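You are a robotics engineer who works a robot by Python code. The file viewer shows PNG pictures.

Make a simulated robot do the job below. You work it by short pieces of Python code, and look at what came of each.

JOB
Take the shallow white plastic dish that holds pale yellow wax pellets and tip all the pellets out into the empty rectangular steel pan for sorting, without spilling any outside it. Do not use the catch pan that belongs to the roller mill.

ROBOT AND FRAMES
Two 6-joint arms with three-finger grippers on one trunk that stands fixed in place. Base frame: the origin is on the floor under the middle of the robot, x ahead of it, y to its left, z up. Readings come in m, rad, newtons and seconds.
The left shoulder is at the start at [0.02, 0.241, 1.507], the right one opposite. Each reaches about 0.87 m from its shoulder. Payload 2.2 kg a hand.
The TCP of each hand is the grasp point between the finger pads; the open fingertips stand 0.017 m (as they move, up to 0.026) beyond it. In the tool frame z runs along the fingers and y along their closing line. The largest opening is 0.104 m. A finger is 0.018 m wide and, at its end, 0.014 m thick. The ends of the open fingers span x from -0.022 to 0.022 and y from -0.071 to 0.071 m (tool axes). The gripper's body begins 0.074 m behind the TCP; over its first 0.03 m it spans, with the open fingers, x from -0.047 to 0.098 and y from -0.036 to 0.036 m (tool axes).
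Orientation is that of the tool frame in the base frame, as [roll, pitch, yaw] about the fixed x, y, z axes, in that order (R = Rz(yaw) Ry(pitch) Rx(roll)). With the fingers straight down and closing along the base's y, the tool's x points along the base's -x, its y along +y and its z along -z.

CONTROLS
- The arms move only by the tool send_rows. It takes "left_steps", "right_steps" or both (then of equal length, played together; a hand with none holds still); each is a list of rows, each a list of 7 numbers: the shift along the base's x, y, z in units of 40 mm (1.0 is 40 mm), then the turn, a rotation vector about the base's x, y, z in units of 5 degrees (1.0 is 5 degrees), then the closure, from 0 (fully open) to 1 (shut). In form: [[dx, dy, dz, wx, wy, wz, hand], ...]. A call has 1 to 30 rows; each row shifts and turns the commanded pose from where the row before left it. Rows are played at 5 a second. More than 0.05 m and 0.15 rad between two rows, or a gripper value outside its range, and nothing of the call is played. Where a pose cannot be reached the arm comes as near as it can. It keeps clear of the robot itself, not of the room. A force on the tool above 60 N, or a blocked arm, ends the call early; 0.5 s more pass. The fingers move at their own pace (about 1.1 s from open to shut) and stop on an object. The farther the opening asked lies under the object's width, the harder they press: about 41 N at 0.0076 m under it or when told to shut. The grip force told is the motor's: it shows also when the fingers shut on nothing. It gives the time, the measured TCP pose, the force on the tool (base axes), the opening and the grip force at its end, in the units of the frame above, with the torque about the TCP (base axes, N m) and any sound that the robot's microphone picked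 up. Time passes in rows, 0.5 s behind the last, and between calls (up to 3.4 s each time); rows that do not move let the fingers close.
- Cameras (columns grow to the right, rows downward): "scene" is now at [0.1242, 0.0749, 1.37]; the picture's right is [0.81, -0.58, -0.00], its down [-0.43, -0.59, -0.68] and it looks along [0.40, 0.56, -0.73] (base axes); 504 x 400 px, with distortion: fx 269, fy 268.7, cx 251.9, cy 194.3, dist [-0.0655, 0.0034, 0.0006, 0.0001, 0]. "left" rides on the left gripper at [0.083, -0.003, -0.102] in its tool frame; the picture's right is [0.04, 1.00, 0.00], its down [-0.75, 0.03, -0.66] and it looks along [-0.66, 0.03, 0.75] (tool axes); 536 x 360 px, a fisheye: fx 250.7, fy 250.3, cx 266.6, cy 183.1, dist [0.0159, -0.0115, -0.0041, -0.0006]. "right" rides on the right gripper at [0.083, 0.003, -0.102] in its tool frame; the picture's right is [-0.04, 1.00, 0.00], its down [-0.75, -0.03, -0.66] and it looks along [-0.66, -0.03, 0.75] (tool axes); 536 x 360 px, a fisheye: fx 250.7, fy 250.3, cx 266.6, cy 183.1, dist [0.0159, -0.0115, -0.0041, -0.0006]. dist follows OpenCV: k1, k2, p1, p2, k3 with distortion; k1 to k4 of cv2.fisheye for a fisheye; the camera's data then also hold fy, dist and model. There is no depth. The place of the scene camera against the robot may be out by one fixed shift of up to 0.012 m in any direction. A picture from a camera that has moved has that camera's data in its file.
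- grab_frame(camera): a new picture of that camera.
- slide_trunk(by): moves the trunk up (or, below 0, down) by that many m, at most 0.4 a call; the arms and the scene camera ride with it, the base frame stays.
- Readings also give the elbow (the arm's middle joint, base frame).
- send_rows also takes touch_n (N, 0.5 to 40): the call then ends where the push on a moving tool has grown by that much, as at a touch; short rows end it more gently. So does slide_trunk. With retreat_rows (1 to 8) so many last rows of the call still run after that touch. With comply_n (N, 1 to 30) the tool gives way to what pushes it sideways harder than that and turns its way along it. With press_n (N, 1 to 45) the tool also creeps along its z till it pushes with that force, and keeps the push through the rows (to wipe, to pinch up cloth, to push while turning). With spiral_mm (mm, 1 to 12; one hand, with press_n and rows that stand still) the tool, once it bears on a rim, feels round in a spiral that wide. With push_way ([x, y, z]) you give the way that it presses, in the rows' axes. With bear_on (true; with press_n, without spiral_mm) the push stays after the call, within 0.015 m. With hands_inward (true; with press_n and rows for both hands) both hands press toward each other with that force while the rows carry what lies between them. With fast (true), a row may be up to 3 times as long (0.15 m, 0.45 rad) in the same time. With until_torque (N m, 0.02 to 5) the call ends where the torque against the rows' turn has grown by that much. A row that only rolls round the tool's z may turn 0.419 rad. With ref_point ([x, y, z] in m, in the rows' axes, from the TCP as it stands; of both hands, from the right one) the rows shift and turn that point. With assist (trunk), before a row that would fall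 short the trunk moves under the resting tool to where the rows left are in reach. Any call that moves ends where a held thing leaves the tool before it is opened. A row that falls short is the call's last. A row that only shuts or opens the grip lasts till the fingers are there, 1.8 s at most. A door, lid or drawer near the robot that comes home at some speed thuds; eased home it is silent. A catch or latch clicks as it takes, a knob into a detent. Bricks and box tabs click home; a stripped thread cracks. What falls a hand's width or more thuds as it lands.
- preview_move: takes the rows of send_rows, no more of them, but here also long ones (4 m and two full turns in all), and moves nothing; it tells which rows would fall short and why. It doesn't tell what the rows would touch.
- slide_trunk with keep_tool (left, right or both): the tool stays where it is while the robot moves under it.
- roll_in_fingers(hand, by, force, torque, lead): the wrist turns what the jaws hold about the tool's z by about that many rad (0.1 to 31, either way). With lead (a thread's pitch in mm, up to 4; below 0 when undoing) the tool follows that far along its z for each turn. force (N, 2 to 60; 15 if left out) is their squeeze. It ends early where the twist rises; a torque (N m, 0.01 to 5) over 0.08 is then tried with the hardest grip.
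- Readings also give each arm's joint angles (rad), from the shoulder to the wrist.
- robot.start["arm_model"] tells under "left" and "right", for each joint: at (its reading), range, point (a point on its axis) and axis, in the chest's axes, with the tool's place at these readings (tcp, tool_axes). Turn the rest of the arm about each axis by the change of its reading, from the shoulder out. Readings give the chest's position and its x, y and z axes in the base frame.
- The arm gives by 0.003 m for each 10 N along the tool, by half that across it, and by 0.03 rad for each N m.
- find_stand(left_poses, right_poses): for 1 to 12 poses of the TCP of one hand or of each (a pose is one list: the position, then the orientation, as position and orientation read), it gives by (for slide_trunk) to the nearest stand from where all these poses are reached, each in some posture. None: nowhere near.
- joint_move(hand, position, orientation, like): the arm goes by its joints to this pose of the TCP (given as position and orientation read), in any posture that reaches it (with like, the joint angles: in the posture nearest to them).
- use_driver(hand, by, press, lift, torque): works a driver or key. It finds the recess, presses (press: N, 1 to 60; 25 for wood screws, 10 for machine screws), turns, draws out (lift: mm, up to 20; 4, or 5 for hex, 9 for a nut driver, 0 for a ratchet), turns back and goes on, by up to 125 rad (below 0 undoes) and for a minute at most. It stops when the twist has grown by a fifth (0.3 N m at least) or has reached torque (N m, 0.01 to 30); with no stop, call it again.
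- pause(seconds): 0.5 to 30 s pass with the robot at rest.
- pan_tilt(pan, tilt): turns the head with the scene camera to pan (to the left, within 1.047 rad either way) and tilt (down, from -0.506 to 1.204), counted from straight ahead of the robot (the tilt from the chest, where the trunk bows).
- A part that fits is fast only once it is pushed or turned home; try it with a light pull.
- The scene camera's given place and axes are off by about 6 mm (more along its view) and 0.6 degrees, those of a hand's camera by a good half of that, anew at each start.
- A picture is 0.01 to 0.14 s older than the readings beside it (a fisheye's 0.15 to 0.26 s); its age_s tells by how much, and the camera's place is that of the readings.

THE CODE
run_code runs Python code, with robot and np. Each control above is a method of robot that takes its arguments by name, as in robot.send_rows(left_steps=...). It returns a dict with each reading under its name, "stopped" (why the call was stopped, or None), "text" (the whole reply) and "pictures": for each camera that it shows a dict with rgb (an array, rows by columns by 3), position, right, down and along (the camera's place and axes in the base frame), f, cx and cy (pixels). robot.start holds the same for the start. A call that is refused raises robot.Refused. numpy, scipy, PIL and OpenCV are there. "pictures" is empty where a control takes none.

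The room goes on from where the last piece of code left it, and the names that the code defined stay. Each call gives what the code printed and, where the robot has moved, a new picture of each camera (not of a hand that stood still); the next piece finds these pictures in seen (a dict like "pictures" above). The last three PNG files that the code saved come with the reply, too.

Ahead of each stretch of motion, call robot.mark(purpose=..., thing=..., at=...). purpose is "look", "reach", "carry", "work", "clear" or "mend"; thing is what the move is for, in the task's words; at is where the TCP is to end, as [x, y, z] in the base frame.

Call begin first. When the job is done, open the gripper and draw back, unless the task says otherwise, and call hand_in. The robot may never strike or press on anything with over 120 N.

Request:
begin()

```text
The code runs in /workdir/runs/start0.
clock: 0.0
left_position: [0.3593, 0.488, 1.3362]
left_orientation: [-3.141, 0.001, 3.142]
left_ft_force: [0.1, -0.9, 0.3]
left_torque: [-0.01, -0.02, -0.01]
left_width: 0.1039
left_gripper_force: 0.0
left_joint angles: [-0.058, 1.812, 0.0, 1.951, 1.773, -1.429, 0.372]
left_elbow: [0.0536, 0.575, 1.5859]
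right_position: [0.5157, -0.24, 1.1181]
right_orientation: [3.141, 0.0, 3.141]
right_ft_force: [0.6, 0.4, 0.1]
right_torque: [-0.05, -0.01, 0.02]
right_width: 0.1041
right_gripper_force: 0.1
right_joint angles: [0.513, 0.0, 0.0, 1.496, 0.0, -2.009, 0.0]
right_elbow: [0.2147, -0.238, 1.2237]
trunk travel left (down, up): [-0.699, 0.043]
chest position: [0.0006, 0.0007, 1.5069]
chest axes: [[1.0, 0.0, -0.0008], [0.0, 1.0, -0.0002], [0.0008, 0.0002, 1.0]]
head pan, tilt: [0.946, 0.817]
at 0 s; pictures: scene, right, left
```

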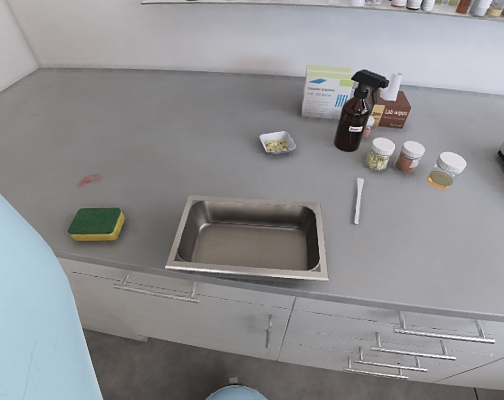

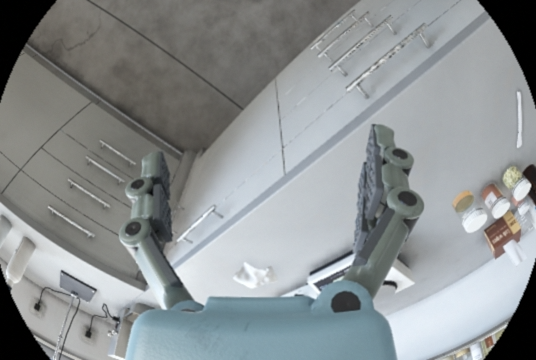

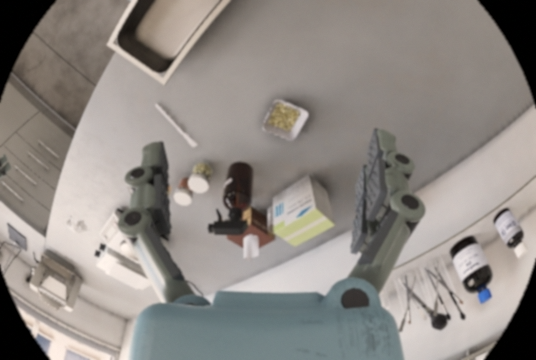

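```python
import cv2, json
from PIL import Image
S=robot.start
print(S.keys())
for k,p in S['pictures'].items():
    print(k,{a:(b if a!='rgb' else b.shape) for a,b in p.items()})
print(S['arm_model'])
def up(p,box,s,name):
    im=Image.fromarray(p['rgb']).crop(box)
    im=im.resize((im.width*s,im.height*s),Image.BICUBIC); im.save(name)
up(S['pictures']['scene'],(0,0,504,400),3,'a.png')
up(S['pictures']['left'],(0,0,536,360),3,'b.png')
up(S['pictures']['right'],(0,0,536,360),3,'c.png')
```

```text
dict_keys(['stopped', 'text', 'clock', 'left_position', 'left_orientation', 'left_ft_force', 'left_torque', 'left_width', 'left_gripper_force', 'left_joint angles', 'left_elbow', 'right_position', 'right_orientation', 'right_ft_force', 'right_torque', 'right_width', 'right_gripper_force', 'right_joint angles', 'right_elbow', 'trunk travel left (down, up)', 'chest position', 'chest axes', 'head pan, tilt', 'pictures', 'arm_model'])
scene {'position': array([0.1242, 0.0749, 1.37  ]), 'right': array([ 8.115e-01, -5.843e-01, -2.000e-04]), 'down': array([-0.4264, -0.592 , -0.6839]), 'along': array([ 0.3995,  0.555 , -0.7296]), 'f': 269.0, 'cx': 251.9, 'cy': 194.3, 'fy': 268.7, 'dist': array([-0.0655,  0.0034,  0.0006,  0.0001,  0.    ]), 'model': 'radial', 'age_s': 0.051, 'rgb': (400, 504, 3)}
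right {'position': array([ 0.4328, -0.2378,  1.2181]), 'right': array([ 4.030e-02,  9.992e-01, -2.000e-04]), 'down': array([ 0.7537, -0.0302,  0.6565]), 'along': array([ 0.656 , -0.0267, -0.7543]), 'f': 250.7, 'cx': 266.6, 'cy': 183.1, 'fy': 250.3, 'dist': array([ 0.0159, -0.0115, -0.0041, -0.0006]), 'model': 'fisheye', 'age_s': 0.196, 'rgb': (360, 536, 3)}
left {'position': array([0.2759, 0.4842, 1.4373]), 'right': array([-3.900e-02,  9.992e-01,  9.000e-04]), 'down': array([0.7541, 0.0289, 0.6562]), 'along': array([ 0.6556,  0.0263, -0.7546]), 'f': 250.7, 'cx': 266.6, 'cy': 183.1, 'fy': 250.3, 'dist': array([ 0.0159, -0.0115, -0.0041, -0.0006]), 'model': 'fisheye', 'age_s': 0.2, 'rgb': (360, 536, 3)}
{'left': {'at': [-0.05672, 1.81095, 0.0, 1.95058, 1.7736, -1.42908, 0.37228], 'range': [[-1.15192, 2.96706], [-0.40143, 2.56563], [0.0, 0.0], [0.03491, 2.51327], [-2.86234, 2.86234], [-2.00713, 2.00713], [-3.00197, 3.00197]], 'point': [[0.0195, 0.1699, 0.0003], [0.0195, 0.2409, 0.0003], [0.0209, 0.3409, 0.0248], [0.0545, 0.5742, 0.0802], [0.1596, 0.5652, 0.072], [0.3583, 0.4876, 0.0417], [0.3583, 0.4876, -0.0133]], 'axis': [[0.0, -1.0, -0.0002], [0.9984, 0.0, -0.0564], [0.0, 0.0, 0.0], [-0.0548, 0.2381, -0.9697], [-0.9223, 0.3601, 0.1405], [-0.3638, -0.9315, -0.0005], [-0.0009, -0.0001, 1.0]], 'slides': [False, False, False, False, False, False, False], 'tcp': [0.3585, 0.4876, -0.1704], 'tool_axes': [[-1.0, 0.0001, -0.0009], [0.0001, 1.0, 0.0001], [0.0009, 0.0001, -1.0]]}, 'right': {'at': [0.5133, 0.0, 0.0, 1.4954, 0.0, -2.008, 0.0], 'range': [[-1.15192, 2.96706], [-0.40143, 2.56563], [0.0, 0.0], [0.03491, 2.51327], [-2.86234, 2.86234], [-2.00713, 2.00713], [-3.00197, 3.00197]], 'point': [[0.0195, -0.1705, 0.0002], [0.0195, -0.2415, 0.0002], [0.0701, -0.2414, -0.0895], [0.2146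, -0.2414, -0.2838], [0.3193, -0.2414, -0.2683], [0.5144, -0.2414, -0.1769], [0.5144, -0.2414, -0.2319]], 'axis': [[0.0, -1.0, -0.0002], [-0.871, 0.0001, -0.4913], [0.0, 0.0, 0.0], [0.0, -1.0, -0.0002], [0.9055, -0.0001, 0.4243], [0.0, -1.0, -0.0001], [0.0009, 0.0001, -1.0]], 'slides': [False, False, False, False, False, False, False], 'tcp': [0.5146, -0.2414, -0.3891], 'tool_axes': [[-1.0, 0.0, -0.0009], [0.0, 1.0, 0.0001], [0.0009, 0.0001, -1.0]]}}
at 0 s; pictures: a.png, b.png, c.png
```

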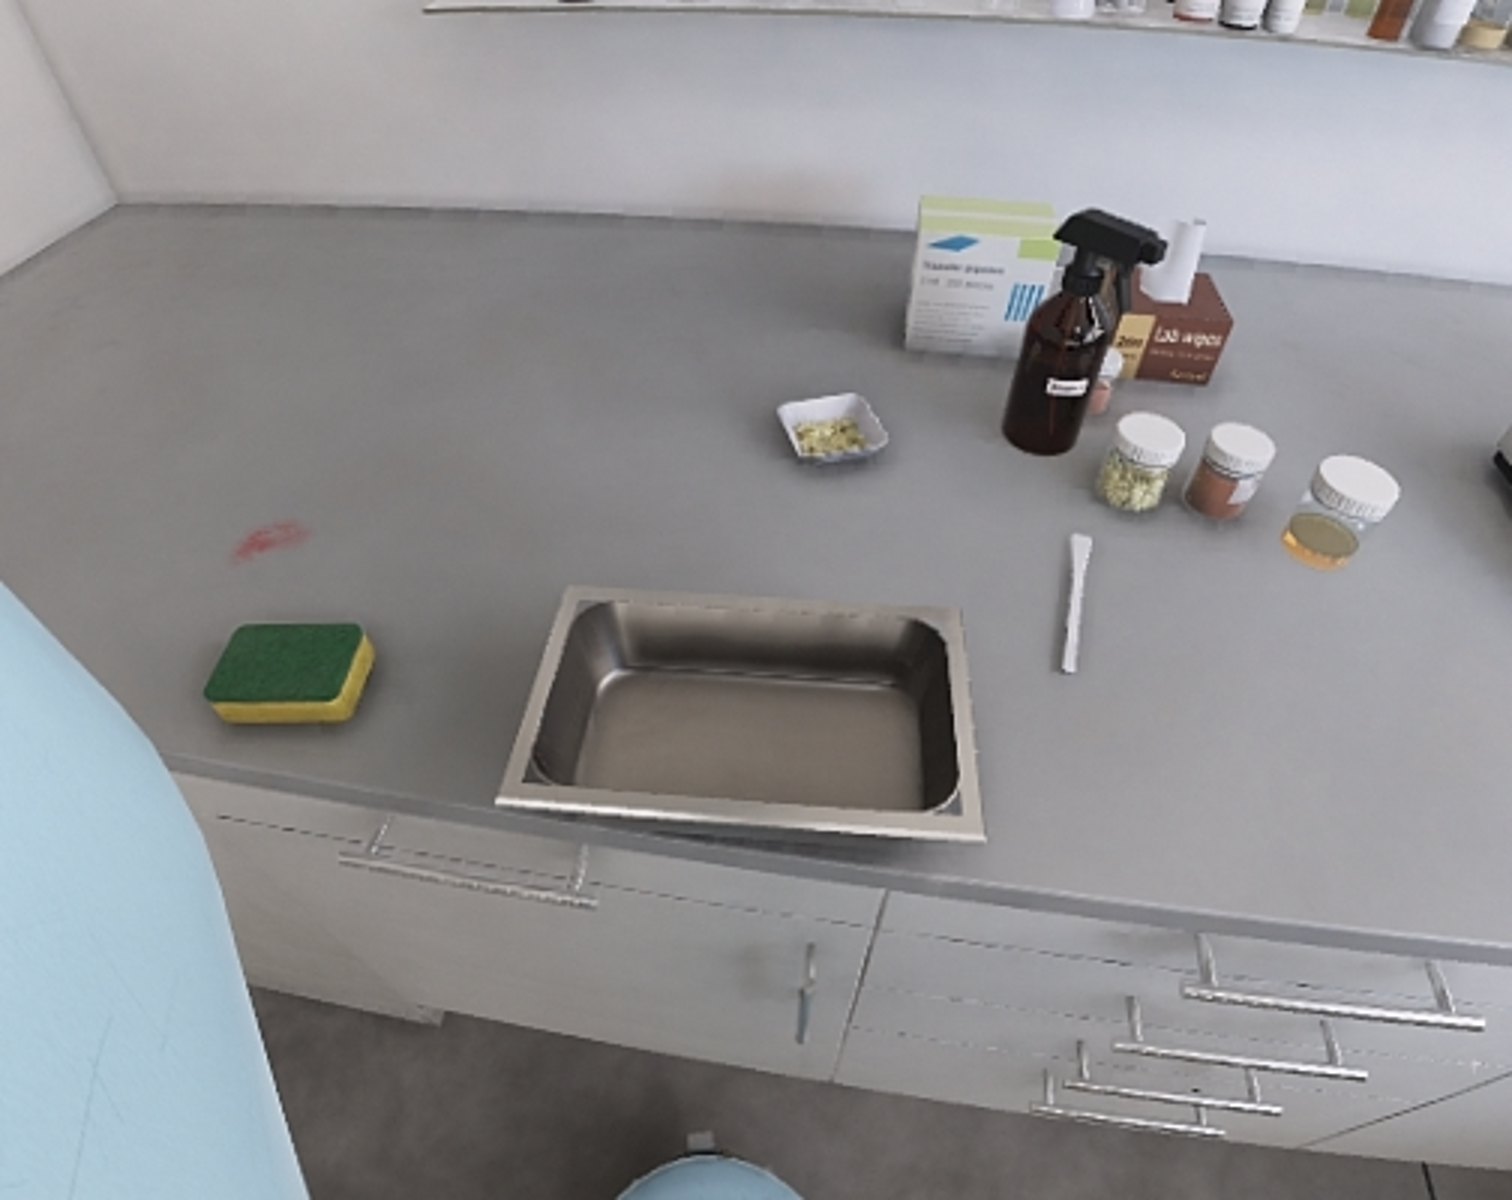

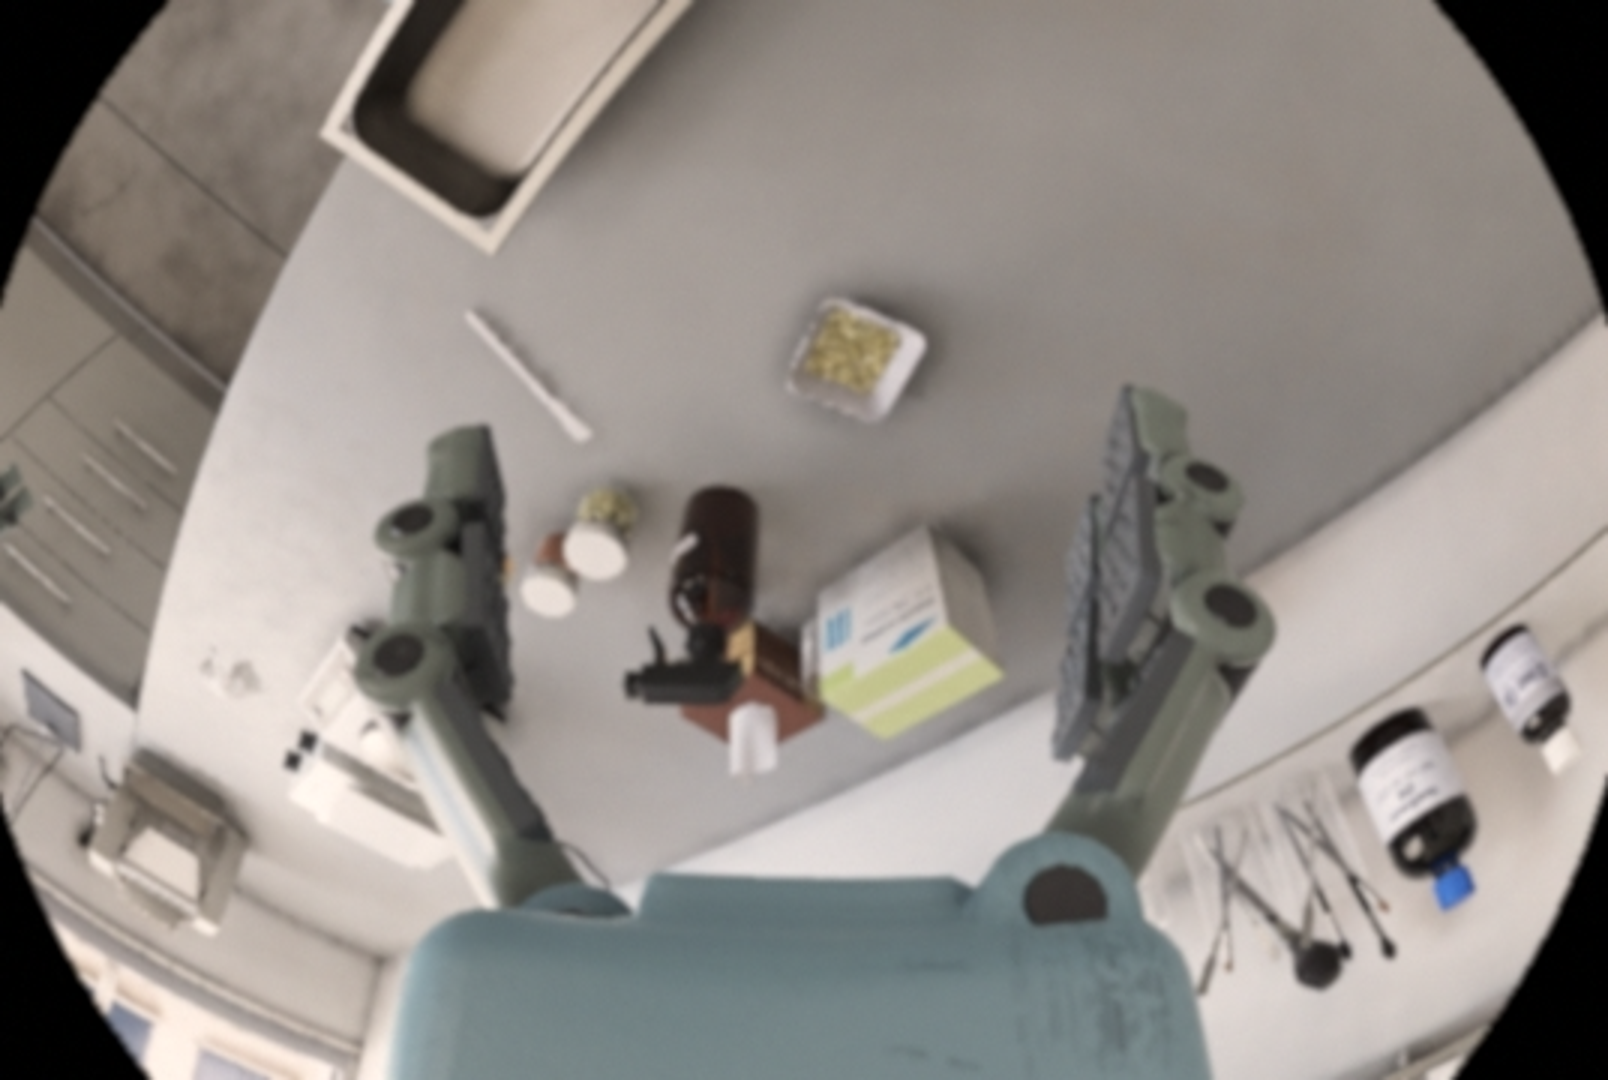

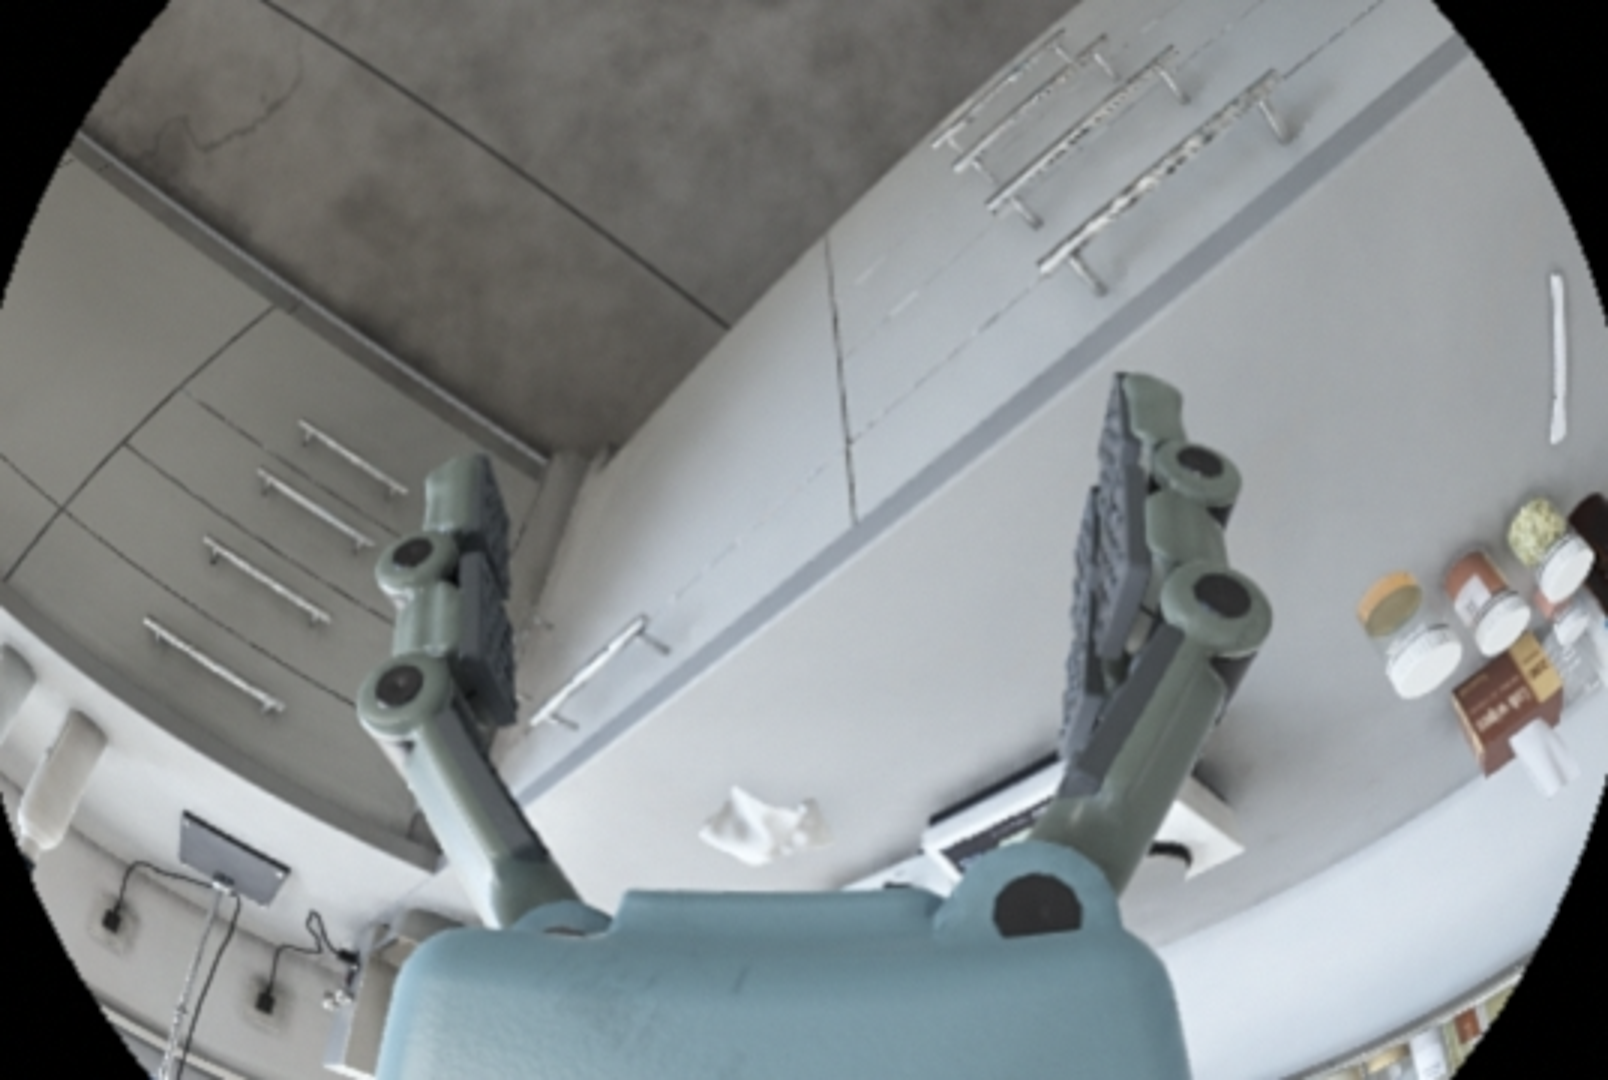

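```python
from scipy.spatial.transform import Rotation as Rot
def K(p): return np.array([[p['f'],0,p['cx']],[0,p['fy'],p['cy']],[0,0,1.]])
def Rc(p):
    M=np.array([p['right'],p['down'],p['along']]).T
    u,s,vt=np.linalg.svd(M); return u@vt
def ray(p,u,v):
    pt=np.array([[[u,v]]],float)
    if p['model']=='fisheye': n=cv2.fisheye.undistortPoints(pt,K(p),np.array(p['dist'],float))[0,0]
    else: n=cv2.undistortPoints(pt,K(p),np.array(p['dist'],float))[0,0]
    d=Rc(p)@np.array([n[0],n[1],1]); return np.array(p['position']),d/np.linalg.norm(d)
def proj(p,X):
    X=np.atleast_2d(np.array(X,float)); c=((X-p['position'])@Rc(p)).reshape(-1,1,3)
    if p['model']=='fisheye': r,_=cv2.fisheye.projectPoints(c,np.zeros(3),np.zeros(3),K(p),np.array(p['dist'],float))
    else: r,_=cv2.projectPoints(c,np.zeros(3),np.zeros(3),K(p),np.array(p['dist'],float))
    return r.reshape(-1,2)
def onz(p,u,v,z):
    o,d=ray(p,u,v); return o+d*(z-o[2])/d[2]
def tri(*obs):
    A=np.zeros((3,3));b=np.zeros(3);rs=[]
    for p,u,v in obs:
        o,d=ray(p,u,v);M=np.eye(3)-np.outer(d,d);A+=M;b+=M@o;rs.append((o,M))
    X=np.linalg.solve(A,b); return X,[round(float(np.linalg.norm(M@(X-o))),4) for o,M in rs]
def avg(cam,n=8):
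    ps=[robot.grab_frame(camera=cam)['pictures'][cam] for _ in range(n)]
    p=dict(ps[-1]); p['rgb']=np.mean([q['rgb'].astype(float) for q in ps],0).round().astype(np.uint8); return p
from PIL import ImageDraw
def crop(p,box,s,name,pts=None,grid=10,lines=None):
    im=Image.fromarray(p['rgb']).crop(box); im=im.resize((im.width*s,im.height*s),Image.BICUBIC)
    d=ImageDraw.Draw(im)
    f=lambda u,v:((u-box[0]+.5)*s,(v-box[1]+.5)*s)
    if grid:
        for u in range(-(-box[0]//grid)*grid,box[2],grid):
            x,_=f(u,0); d.line([x,0,x,8],fill='red'); d.text((x+2,8),str(u),fill='red')
        for v in range(-(-box[1]//grid)*grid,box[3],grid):
            _,y=f(0,v); d.line([0,y,8,y],fill='red'); d.text((10,y-4),str(v),fill='red')
    if pts is not None:
        for u,v in pts:
            x,y=f(u,v); d.ellipse([x-2,y-2,x+2,y+2],fill='red')
    if lines is not None:
        for L in lines: d.line([f(u,v) for u,v in L],fill='red',width=1)
    im.save(name)
np.set_printoptions(precision=4,suppress=True)
sc0=avg('scene'); l0=avg('left'); r0=avg('right')
crop(sc0,(250,120,310,165),18,'a.png'); crop(l0,(250,88,320,150),15,'b.png'); crop(l0,(0,180,170,340),6,'c.png')
print(sc0['position'],l0['position'])
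```

```text
[0.1242 0.0749 1.37  ] [0.2759 0.4842 1.4373]
at 0 s; pictures: a.png, b.png, c.png
```

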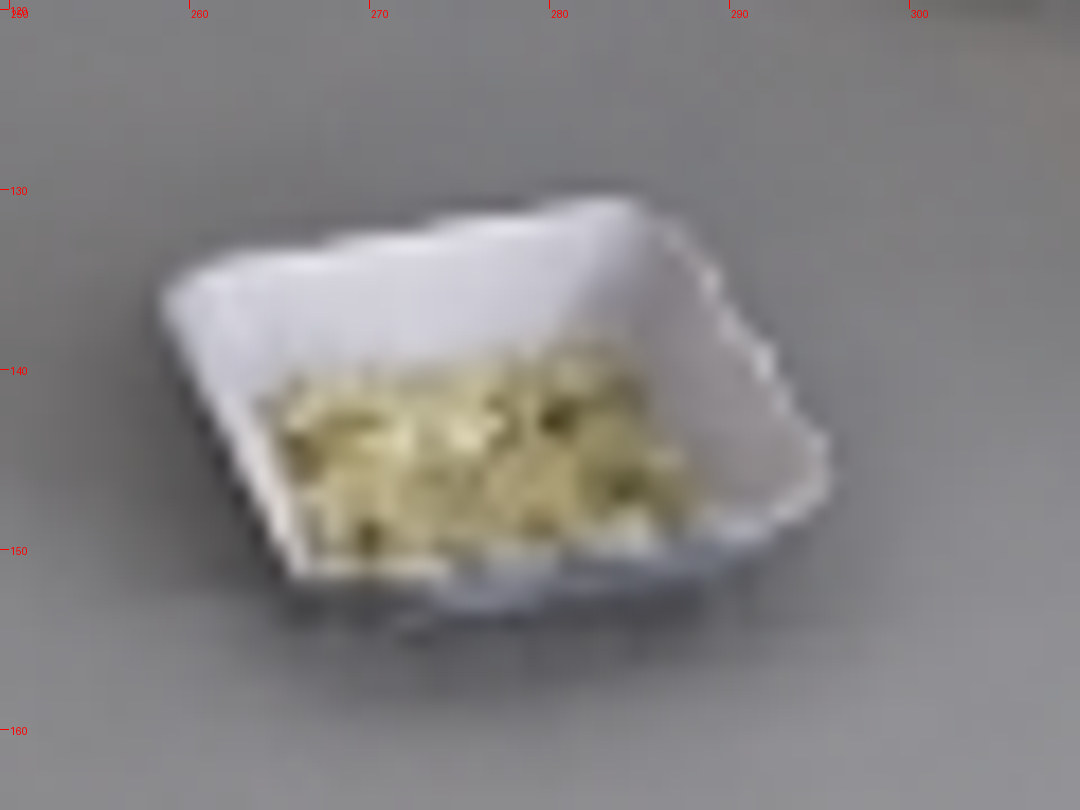

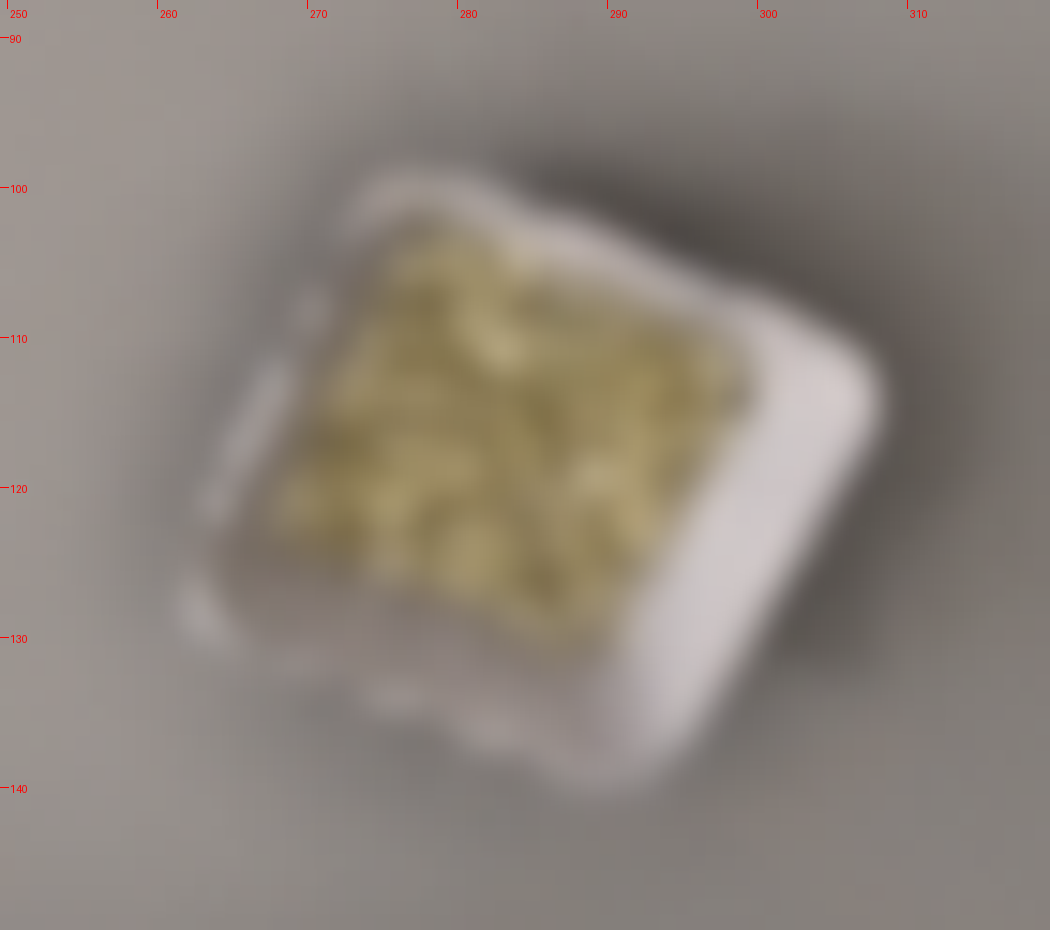

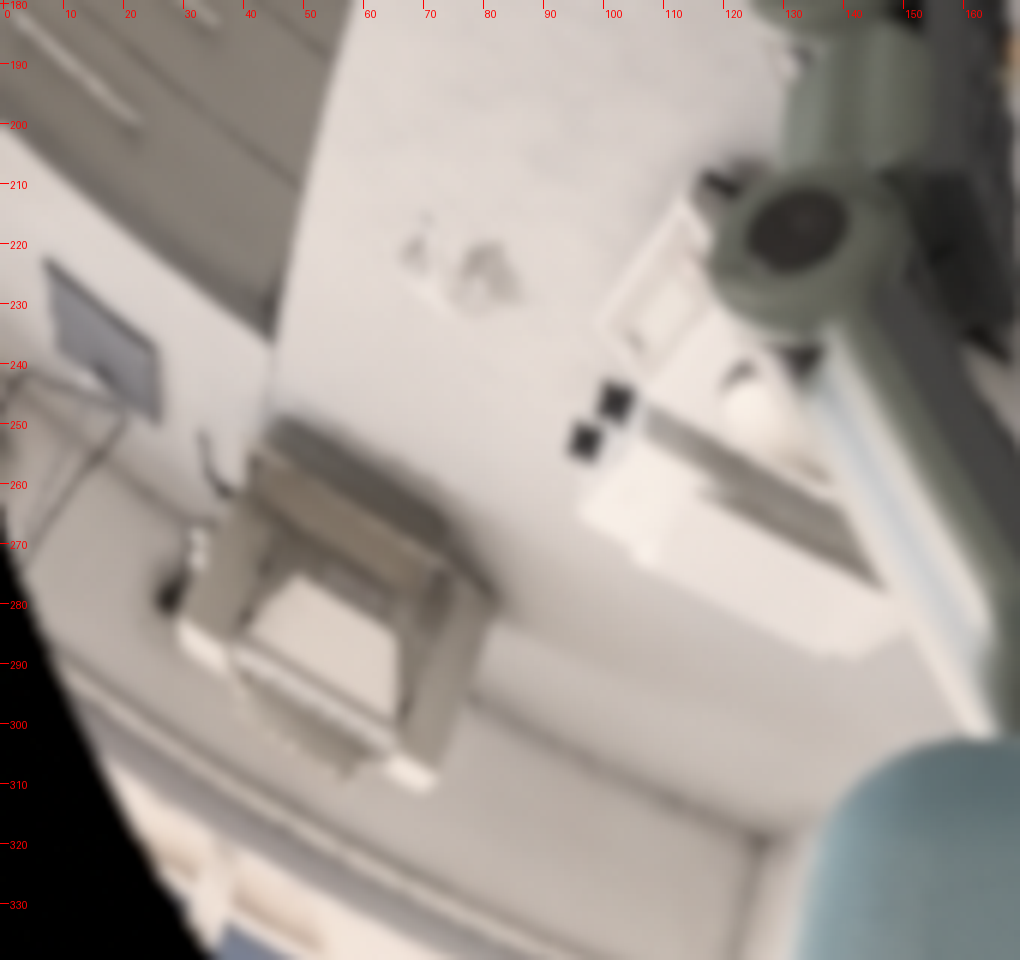

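```python
print('dish corners')
for a,b in [((258.7,136),(308,113)),((284,130.7),(291,140)),((295.5,146.5),(262,129)),((266.5,151.7),(276,99))]:
    print(tri((sc0,*a),(l0,*b)))
print('spatula'); print(tri((sc0,356,223.3),(l0,156.5,104.5),(r0,518.5,91))); print(tri((sc0,360,178.3),(l0,195,145.5),(r0,519,147)))
print(tri((sc0,356,223.3),(l0,156.5,104.5))); print(tri((sc0,360,178.3),(l0,195,145.5)))
print('pan'); print(tri((sc0,328.5,279.5),(l0,107,44))); print(tri((sc0,320,202.5),(l0,163.5,84)))
crop(sc0,(155,185,340,290),7,'a.png'); crop(l0,(95,0,240,95),8,'b.png')
```

```text
dish corners
(array([0.5115, 0.585 , 0.9274]), [0.0032, 0.0032])
(array([0.5778, 0.5523, 0.9373]), [0.0024, 0.0024])
(array([0.557 , 0.4831, 0.9316]), [0.0046, 0.0046])
(array([0.4809, 0.5111, 0.9315]), [0.0039, 0.0039])
spatula
(array([0.5026, 0.2268, 0.9052]), [0.0072, 0.0041, 0.004])
(array([0.6232, 0.3118, 0.9058]), [0.0069, 0.0055, 0.0018])
(array([0.5045, 0.2273, 0.906 ]), [0.0055, 0.0055])
(array([0.6216, 0.3121, 0.9089]), [0.0061, 0.0061])
pan
(array([0.3314, 0.1608, 0.964 ]), [0.0051, 0.0051])
(array([0.4324, 0.282 , 0.9716]), [0.0056, 0.0056])
at 0 s; pictures: a.png, b.png
```

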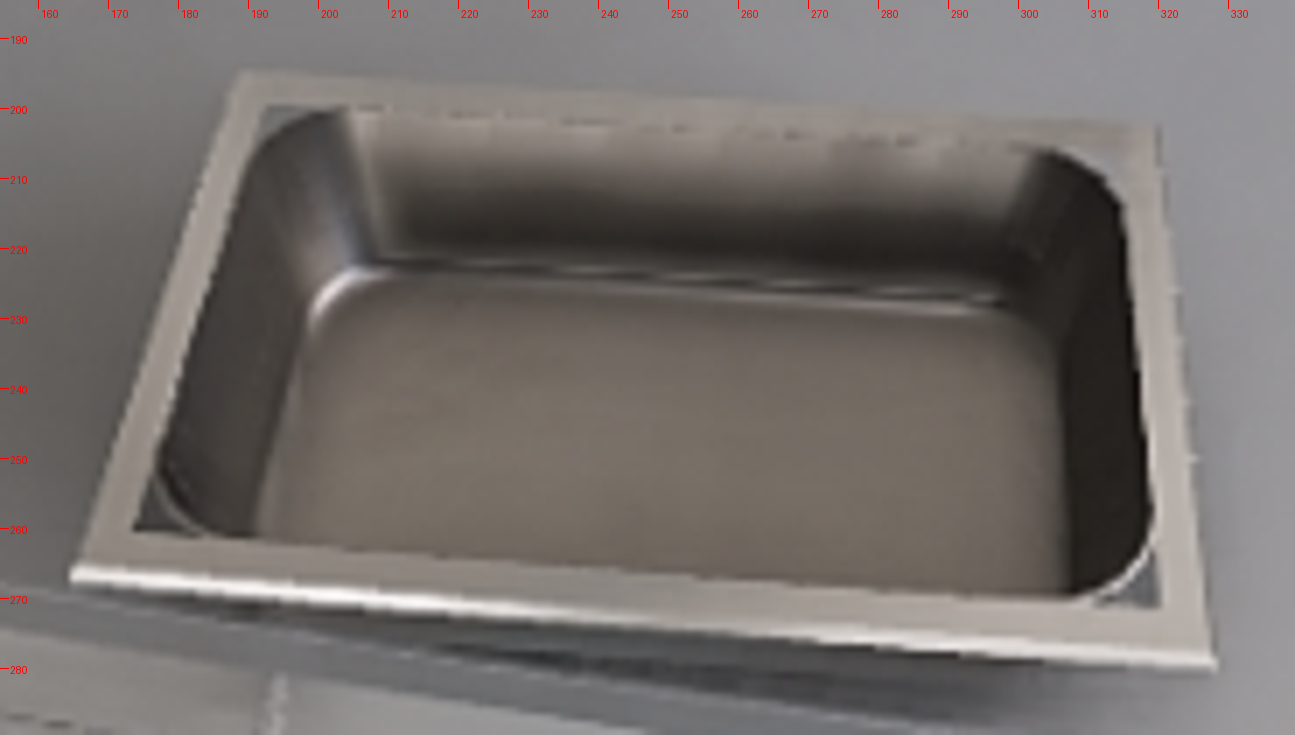

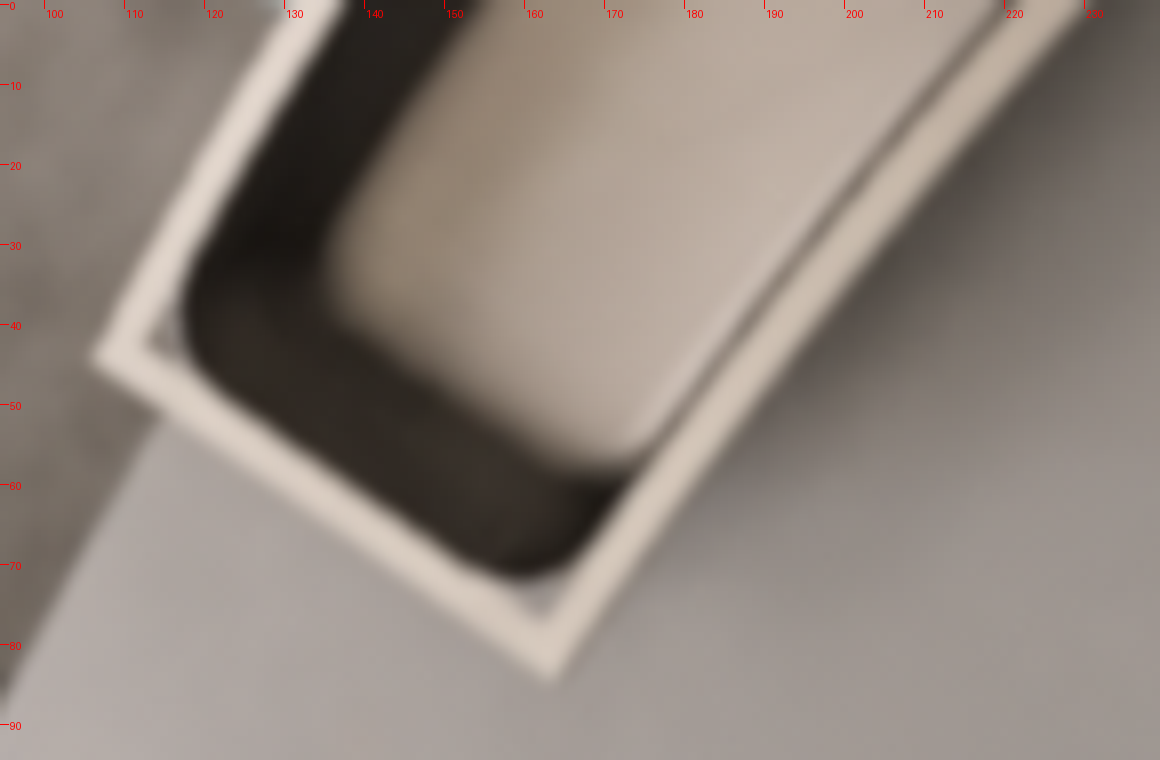

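```python
zt=0.903
P=[onz(sc0,u,v,0.968) for u,v in [(164.5,266.5),(189,194.5),(320.3,202.3),(328.3,279.3)]]
for i in range(4):
    e=P[(i+1)%4]-P[i]; print(P[i],np.linalg.norm(e),np.degrees(np.arctan2(e[1],e[0])))
print('pan centre',np.mean(P,0))
print('pan by left',[onz(l0,u,v,0.968) for u,v in [(105.7,44.3),(163.3,85),(230,0),(129,0)]])
print('bottle',onz(sc0,347,143,zt),tri((sc0,388,83),(l0,209,228)))
print('jar',tri((sc0,383,144.5),(l0,198.5,184)))
print('box',onz(sc0,302,117,zt),onz(l0,308,175,zt))
print('edge',[onz(sc0,u,v,zt) for u,v in [(57,251),(200,275),(350,298),(500,314)]])
print('wall',[onz(sc0,u,v,zt) for u,v in [(0,92),(39,69),(280,77),(500,96)]])
print('sponge',onz(sc0,97,221,zt+.03))
print('shelf',tri((sc0,141,3),(l0,535,242)))
AM=S['arm_model']['left']
def fk(q,chest=np.array(S['chest position']),CA=np.array(S['chest axes']).T):
    R=np.eye(3);t=np.zeros(3);pts=[]
    for i in range(7):
        a=np.array(AM['axis'][i]);p=np.array(AM['point'][i])
        pts.append(chest+CA@(R@p+t))
        if np.linalg.norm(a)<.5: continue
        Ri=Rot.from_rotvec(a/np.linalg.norm(a)*(q[i]-AM['at'][i])).as_matrix()
        t=t+R@(p-Ri@p);R=R@Ri
    return chest+CA@(R@np.array(AM['tcp'])+t),CA@R@np.array(AM['tool_axes']).T,pts
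from scipy.optimize import least_squares
idx=[0,1,3,4,5,6]; lo=np.array(AM['range'])[idx,0]; hi=np.array(AM['range'])[idx,1]
def ik(p,R,q0,dz=0):
    ch=np.array(S['chest position'])+[0,0,dz]
    def full(x): q=np.zeros(7);q[idx]=x;return q
    def f(x):
        a,B,_=fk(full(x),ch); return np.r_[a-p,0.2*Rot.from_matrix(B@R.T).as_rotvec()]
    r=least_squares(f,np.clip(np.array(q0)[idx],lo+1e-4,hi-1e-4),bounds=(lo,hi))
    return full(r.x),np.linalg.norm(r.fun),fk(full(r.x),ch)[2]
def Rht(h,t):
    # heading h, fingers lean t towards heading (deg); camera on the side away from heading
    return (Rot.from_euler('z',h,degrees=True)*Rot.from_euler('y',-t,degrees=True)).as_matrix()@np.diag([-1,1,-1.])
from scipy.spatial.transform import Slerp
def trace(keys,q,dz=0,n=6):
    for (p0,h0,t0),(p1,h1,t1) in zip(keys[:-1],keys[1:]):
        for s in np.linspace(0,1,n+1)[1:]:
            p=np.array(p0)*(1-s)+np.array(p1)*s;h=h0+(h1-h0)*s;t=t0+(t1-t0)*s
            q,e,pts=ik(p,Rht(h,t),q,dz)
            print(p.round(3),round(h),round(t),q.round(2),round(e,4),'elb',pts[3].round(2))
        print()
keys=[(S['left_position'],0,0),([.51,.475,1.04],69,35),([.53,.53,.937],69,35),([.53,.53,1.02],69,35),([.29,.30,1.02],140,35),([.28,.305,1.01],140,-75)]
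trace(keys,S['left_joint angles'],0,4)
```

```text
[0.1316 0.3324 0.968 ] 0.16372053647134857 48.941830125827934
[0.2391 0.4558 0.968 ] 0.2669491482169455 -40.361950348284886
[0.4426 0.2829 0.968 ] 0.16461204764734494 -131.0097613416799
[0.3345 0.1587 0.968 ] 0.26707887783171325 139.44645976100574
pan centre [0.287  0.3075 0.968 ]
pan by left [array([0.3264, 0.1633, 0.968 ]), array([0.4303, 0.2831, 0.968 ]), array([0.2703, 0.4217, 0.968 ]), array([0.2453, 0.2294, 0.968 ])]
bottle [0.7274 0.4348 0.903 ] (array([0.7075, 0.3725, 1.1073]), [0.0086, 0.0086])
jar (array([0.6984, 0.3244, 0.9719]), [0.0069, 0.0069])
box [0.7181 0.6174 0.903 ] [0.7059 0.6163 0.903 ]
edge [array([-0.0382,  0.5347,  0.903 ]), array([0.1803, 0.319 , 0.903 ]), array([0.3737, 0.1242, 0.903 ]), array([ 0.5668, -0.0625,  0.903 ])]
wall [array([-0.132 ,  1.5246,  0.903 ]), array([0.0377, 1.6825, 0.903 ]), array([0.8621, 0.9014, 0.903 ]), array([1.5176, 0.2868, 0.903 ])]
sponge [0.0574 0.534  0.933 ]
shelf (array([0.3025, 0.5964, 1.3447]), [0.07, 0.07])
[0.397 0.485 1.262] 17 9 [-0.37  1.95  0.    1.96  1.66 -0.97  0.77] 0.0 elb [0.09 0.56 1.61]
[0.435 0.482 1.188] 34 18 [-0.78  2.27  0.    1.91  1.37 -0.53  1.52] 0.0 elb [0.2  0.5  1.64]
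[0.472 0.478 1.114] 52 26 [-1.13  2.57  0.    1.76  0.95 -0.43  2.47] 0.0076 elb [0.29 0.43 1.6 ]
[0.51  0.475 1.04 ] 69 35 [-1.15  2.57  0.    1.72  0.93 -0.43  2.75] 0.0929 elb [0.3  0.43 1.6 ]

[0.515 0.489 1.014] 69 35 [-1.15  2.57  0.    1.71  0.99 -0.43  2.69] 0.1142 elb [0.3  0.43 1.6 ]
[0.52  0.502 0.988] 69 35 [-1.15  2.52  0.    1.7   0.96 -0.41  2.67] 0.1379 elb [0.29 0.44 1.59]
[0.525 0.516 0.963] 69 35 [-1.15  2.46  0.    1.69  0.91 -0.38  2.66] 0.1618 elb [0.28 0.46 1.59]
[0.53  0.53  0.937] 69 35 [-1.15  2.41  0.    1.67  0.86 -0.36  2.64] 0.186 elb [0.27 0.47 1.58]

[0.53  0.53  0.958] 69 35 [-1.15  2.43  0.    1.67  0.9  -0.37  2.63] 0.168 elb [0.27 0.47 1.59]
[0.53  0.53  0.978] 69 35 [-1.15  2.46  0.    1.66  0.94 -0.38  2.61] 0.1501 elb [0.28 0.46 1.59]
[0.53  0.53  0.999] 69 35 [-1.15  2.48  0.    1.65  0.98 -0.4   2.59] 0.1323 elb [0.28 0.45 1.59]
[0.53 0.53 1.02] 69 35 [-1.15  2.51  0.    1.64  1.03 -0.41  2.57] 0.1147 elb [0.28 0.45 1.59]

[0.47  0.473 1.02 ] 87 35 [-1.15  2.57  0.    1.77  1.16 -0.48  2.84] 0.105 elb [0.3  0.43 1.6 ]
[0.41  0.415 1.02 ] 104 35 [-1.15  2.57  0.    1.86  1.36 -0.47  3.  ] 0.1089 elb [0.3  0.43 1.6 ]
[0.35  0.358 1.02 ] 122 35 [-1.15  2.57  0.    1.93  1.74 -0.44  3.  ] 0.1192 elb [0.3  0.43 1.6 ]
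[0.29 0.3  1.02] 140 35 [-1.15  2.57  0.    2.02  2.12 -0.4   3.  ] 0.1287 elb [0.3  0.43 1.6 ]

[0.288 0.301 1.018] 140 8 [-1.15  2.57  0.    2.05  2.07 -0.19  3.  ] 0.0842 elb [0.3  0.43 1.6 ]
[0.285 0.302 1.015] 140 -20 [-1.15  2.14  0.    2.18  2.86  0.24  1.76] 0.0695 elb [0.2  0.53 1.55]
[0.283 0.304 1.013] 140 -48 [-1.15  1.58  0.    2.15  1.97  0.2   2.1 ] 0.0725 elb [0.04 0.58 1.48]
[0.28  0.305 1.01 ] 140 -75 [-0.94  0.82  0.    2.08  0.55  0.06  3.  ] 0.0884 elb [-0.15  0.49  1.35]
at 0 s; pictures: none, as the robot has not moved
```

```python
rng=np.random.default_rng(0)
def allik(p,R,dz=0,n=25):
    out=[]
    for _ in range(n):
        q0=np.zeros(7);q0[idx]=rng.uniform(lo,hi)
        q,e,pts=ik(np.array(p),R,q0,dz)
        if e<1e-3 and not any(np.abs(q-o[0]).max()<.05 for o in out): out.append((q,pts))
    return out
for dz in (0,-0.08,-0.15):
  print('dz',dz)
  for p,h,t in [([.53,.53,.937],69,35),([.53,.53,.937],-21,35),([.53,.53,.937],-21,-30),([.29,.30,1.02],140,35),([.28,.305,1.01],140,-20),([.28,.305,1.01],140,-75),([.28,.305,1.01],100,-75),([.28,.305,1.01],-40,-75),([.28,.305,1.01],-80,-75)]:
    r=allik(p,Rht(h,t),dz,14)
    print(p,h,t)
    for q,pts in r: print('    ',q.round(2),'elb',pts[3].round(2),'wr',pts[5].round(2))
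```

```text
dz 0
[0.53, 0.53, 0.937] 69 35
     [ 0.49  0.3   0.    0.75  2.81  0.99 -1.9 ] elb [0.2  0.34 1.23] wr [0.49 0.42 1.11]
     [ 0.49  0.3   0.    0.75 -0.33 -0.99  1.24] elb [0.2  0.34 1.23] wr [0.49 0.42 1.11]
[0.53, 0.53, 0.937] -21 35
     [ 0.48  0.56  0.    0.55  1.17 -0.84 -1.23] elb [0.18 0.42 1.26] wr [0.42 0.57 1.11]
     [ 0.47  0.56  0.    0.55 -1.97  0.84  1.91] elb [0.18 0.42 1.26] wr [0.42 0.57 1.11]
[0.53, 0.53, 0.937] -21 -30
[0.29, 0.3, 1.02] 140 35
[0.28, 0.305, 1.01] 140 -20
     [-0.47  0.57  0.    2.12  0.64 -1.26  2.7 ] elb [-0.08  0.43  1.24] wr [0.22 0.35 1.21]
     [-0.47  0.57  0.    2.12 -2.5   1.26 -0.44] elb [-0.08  0.43  1.24] wr [0.22 0.35 1.21]
[0.28, 0.305, 1.01] 140 -75
     [-0.65  0.59  0.    1.64 -0.66  0.67 -2.19] elb [-0.13  0.43  1.26] wr [0.12 0.44 1.06]
     [-0.65  0.59  0.    1.64  2.48 -0.67  0.95] elb [-0.13  0.43  1.26] wr [0.12 0.44 1.06]
[0.28, 0.305, 1.01] 100 -75
     [-0.25  0.62  0.    1.3   2.02 -1.45  1.12] elb [-0.02  0.44  1.23] wr [0.24 0.51 1.06]
     [-0.25  0.62  0.    1.3  -1.12  1.45 -2.02] elb [-0.02  0.44  1.23] wr [0.24 0.51 1.06]
[0.28, 0.305, 1.01] -40 -75
[0.28, 0.305, 1.01] -80 -75
     [-0.09 -0.32  0.    1.37  1.56  1.72  1.91] elb [0.02 0.13 1.18] wr [0.32 0.1  1.06]
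     [-0.09 -0.32  0.    1.37 -1.58 -1.72 -1.23] elb [0.02 0.13 1.18] wr [0.32 0.1  1.06]
dz -0.08
[0.53, 0.53, 0.937] 69 35
     [ 0.41  0.35  0.    1.13 -0.23 -1.28  1.14] elb [0.17 0.36 1.14] wr [0.49 0.42 1.11]
[0.53, 0.53, 0.937] -21 35
     [ 0.3   0.67  0.    1.02  1.1  -0.99 -0.87] elb [0.13 0.45 1.18] wr [0.42 0.57 1.11]
     [ 0.3   0.67  0.    1.02 -2.04  0.99  2.27] elb [0.13 0.45 1.18] wr [0.42 0.57 1.11]
[0.53, 0.53, 0.937] -21 -30
[0.29, 0.3, 1.02] 140 35
[0.28, 0.305, 1.01] 140 -20
     [-0.48  0.84  0.    2.33  0.78 -1.3   2.97] elb [-0.06  0.5   1.21] wr [0.22 0.35 1.21]
     [-0.48  0.84  0.    2.33 -2.36  1.3  -0.17] elb [-0.06  0.5   1.21] wr [0.22 0.35 1.21]
[0.28, 0.305, 1.01] 140 -75
     [-0.83  0.86  0.    1.94  2.85 -0.45  0.78] elb [-0.12  0.5   1.25] wr [0.12 0.44 1.06]
     [-0.83  0.86  0.    1.94 -0.29  0.45 -2.36] elb [-0.12  0.5   1.25] wr [0.12 0.44 1.06]
[0.28, 0.305, 1.01] 100 -75
     [-0.4   0.82  0.    1.61  2.21 -1.29  1.25] elb [-0.04  0.49  1.2 ] wr [0.24 0.51 1.06]
     [-0.4   0.82  0.    1.61 -0.93  1.29 -1.89] elb [-0.04  0.49  1.2 ] wr [0.24 0.51 1.06]
[0.28, 0.305, 1.01] -40 -75
[0.28, 0.305, 1.01] -80 -75
dz -0.15
[0.53, 0.53, 0.937] 69 35
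     [ 0.4   0.4   0.    1.34 -0.17 -1.48  1.09] elb [0.17 0.38 1.08] wr [0.49 0.42 1.11]
[0.53, 0.53, 0.937] -21 35
     [ 0.26  0.77  0.    1.24 -2.03  1.09  2.46] elb [0.11 0.48 1.13] wr [0.42 0.57 1.11]
     [ 0.26  0.77  0.    1.24  1.11 -1.09 -0.68] elb [0.11 0.48 1.13] wr [0.42 0.57 1.11]
[0.53, 0.53, 0.937] -21 -30
[0.29, 0.3, 1.02] 140 35
[0.28, 0.305, 1.01] 140 -20
     [-0.52  1.32  0.    2.47 -2.19  1.09  0.2 ] elb [0.01 0.57 1.27] wr [0.22 0.35 1.21]
     [-0.74  1.82  0.    2.47  0.8  -0.68 -2.51] elb [0.1  0.57 1.4 ] wr [0.22 0.35 1.21]
     [-0.51  1.32  0.    2.47  0.95 -1.09 -2.94] elb [0.01 0.57 1.27] wr [0.22 0.35 1.21]
[0.28, 0.305, 1.01] 140 -75
[0.28, 0.305, 1.01] 100 -75
     [-0.56  1.12  0.    1.82 -0.65  1.08 -1.93] elb [-0.03  0.55  1.21] wr [0.24 0.51 1.06]
     [-0.56  1.12  0.    1.82  2.49 -1.09  1.21] elb [-0.03  0.55  1.21] wr [0.24 0.51 1.06]
[0.28, 0.305, 1.01] -40 -75
[0.28, 0.305, 1.01] -80 -75
at 0 s; pictures: none, as the robot has not moved
```

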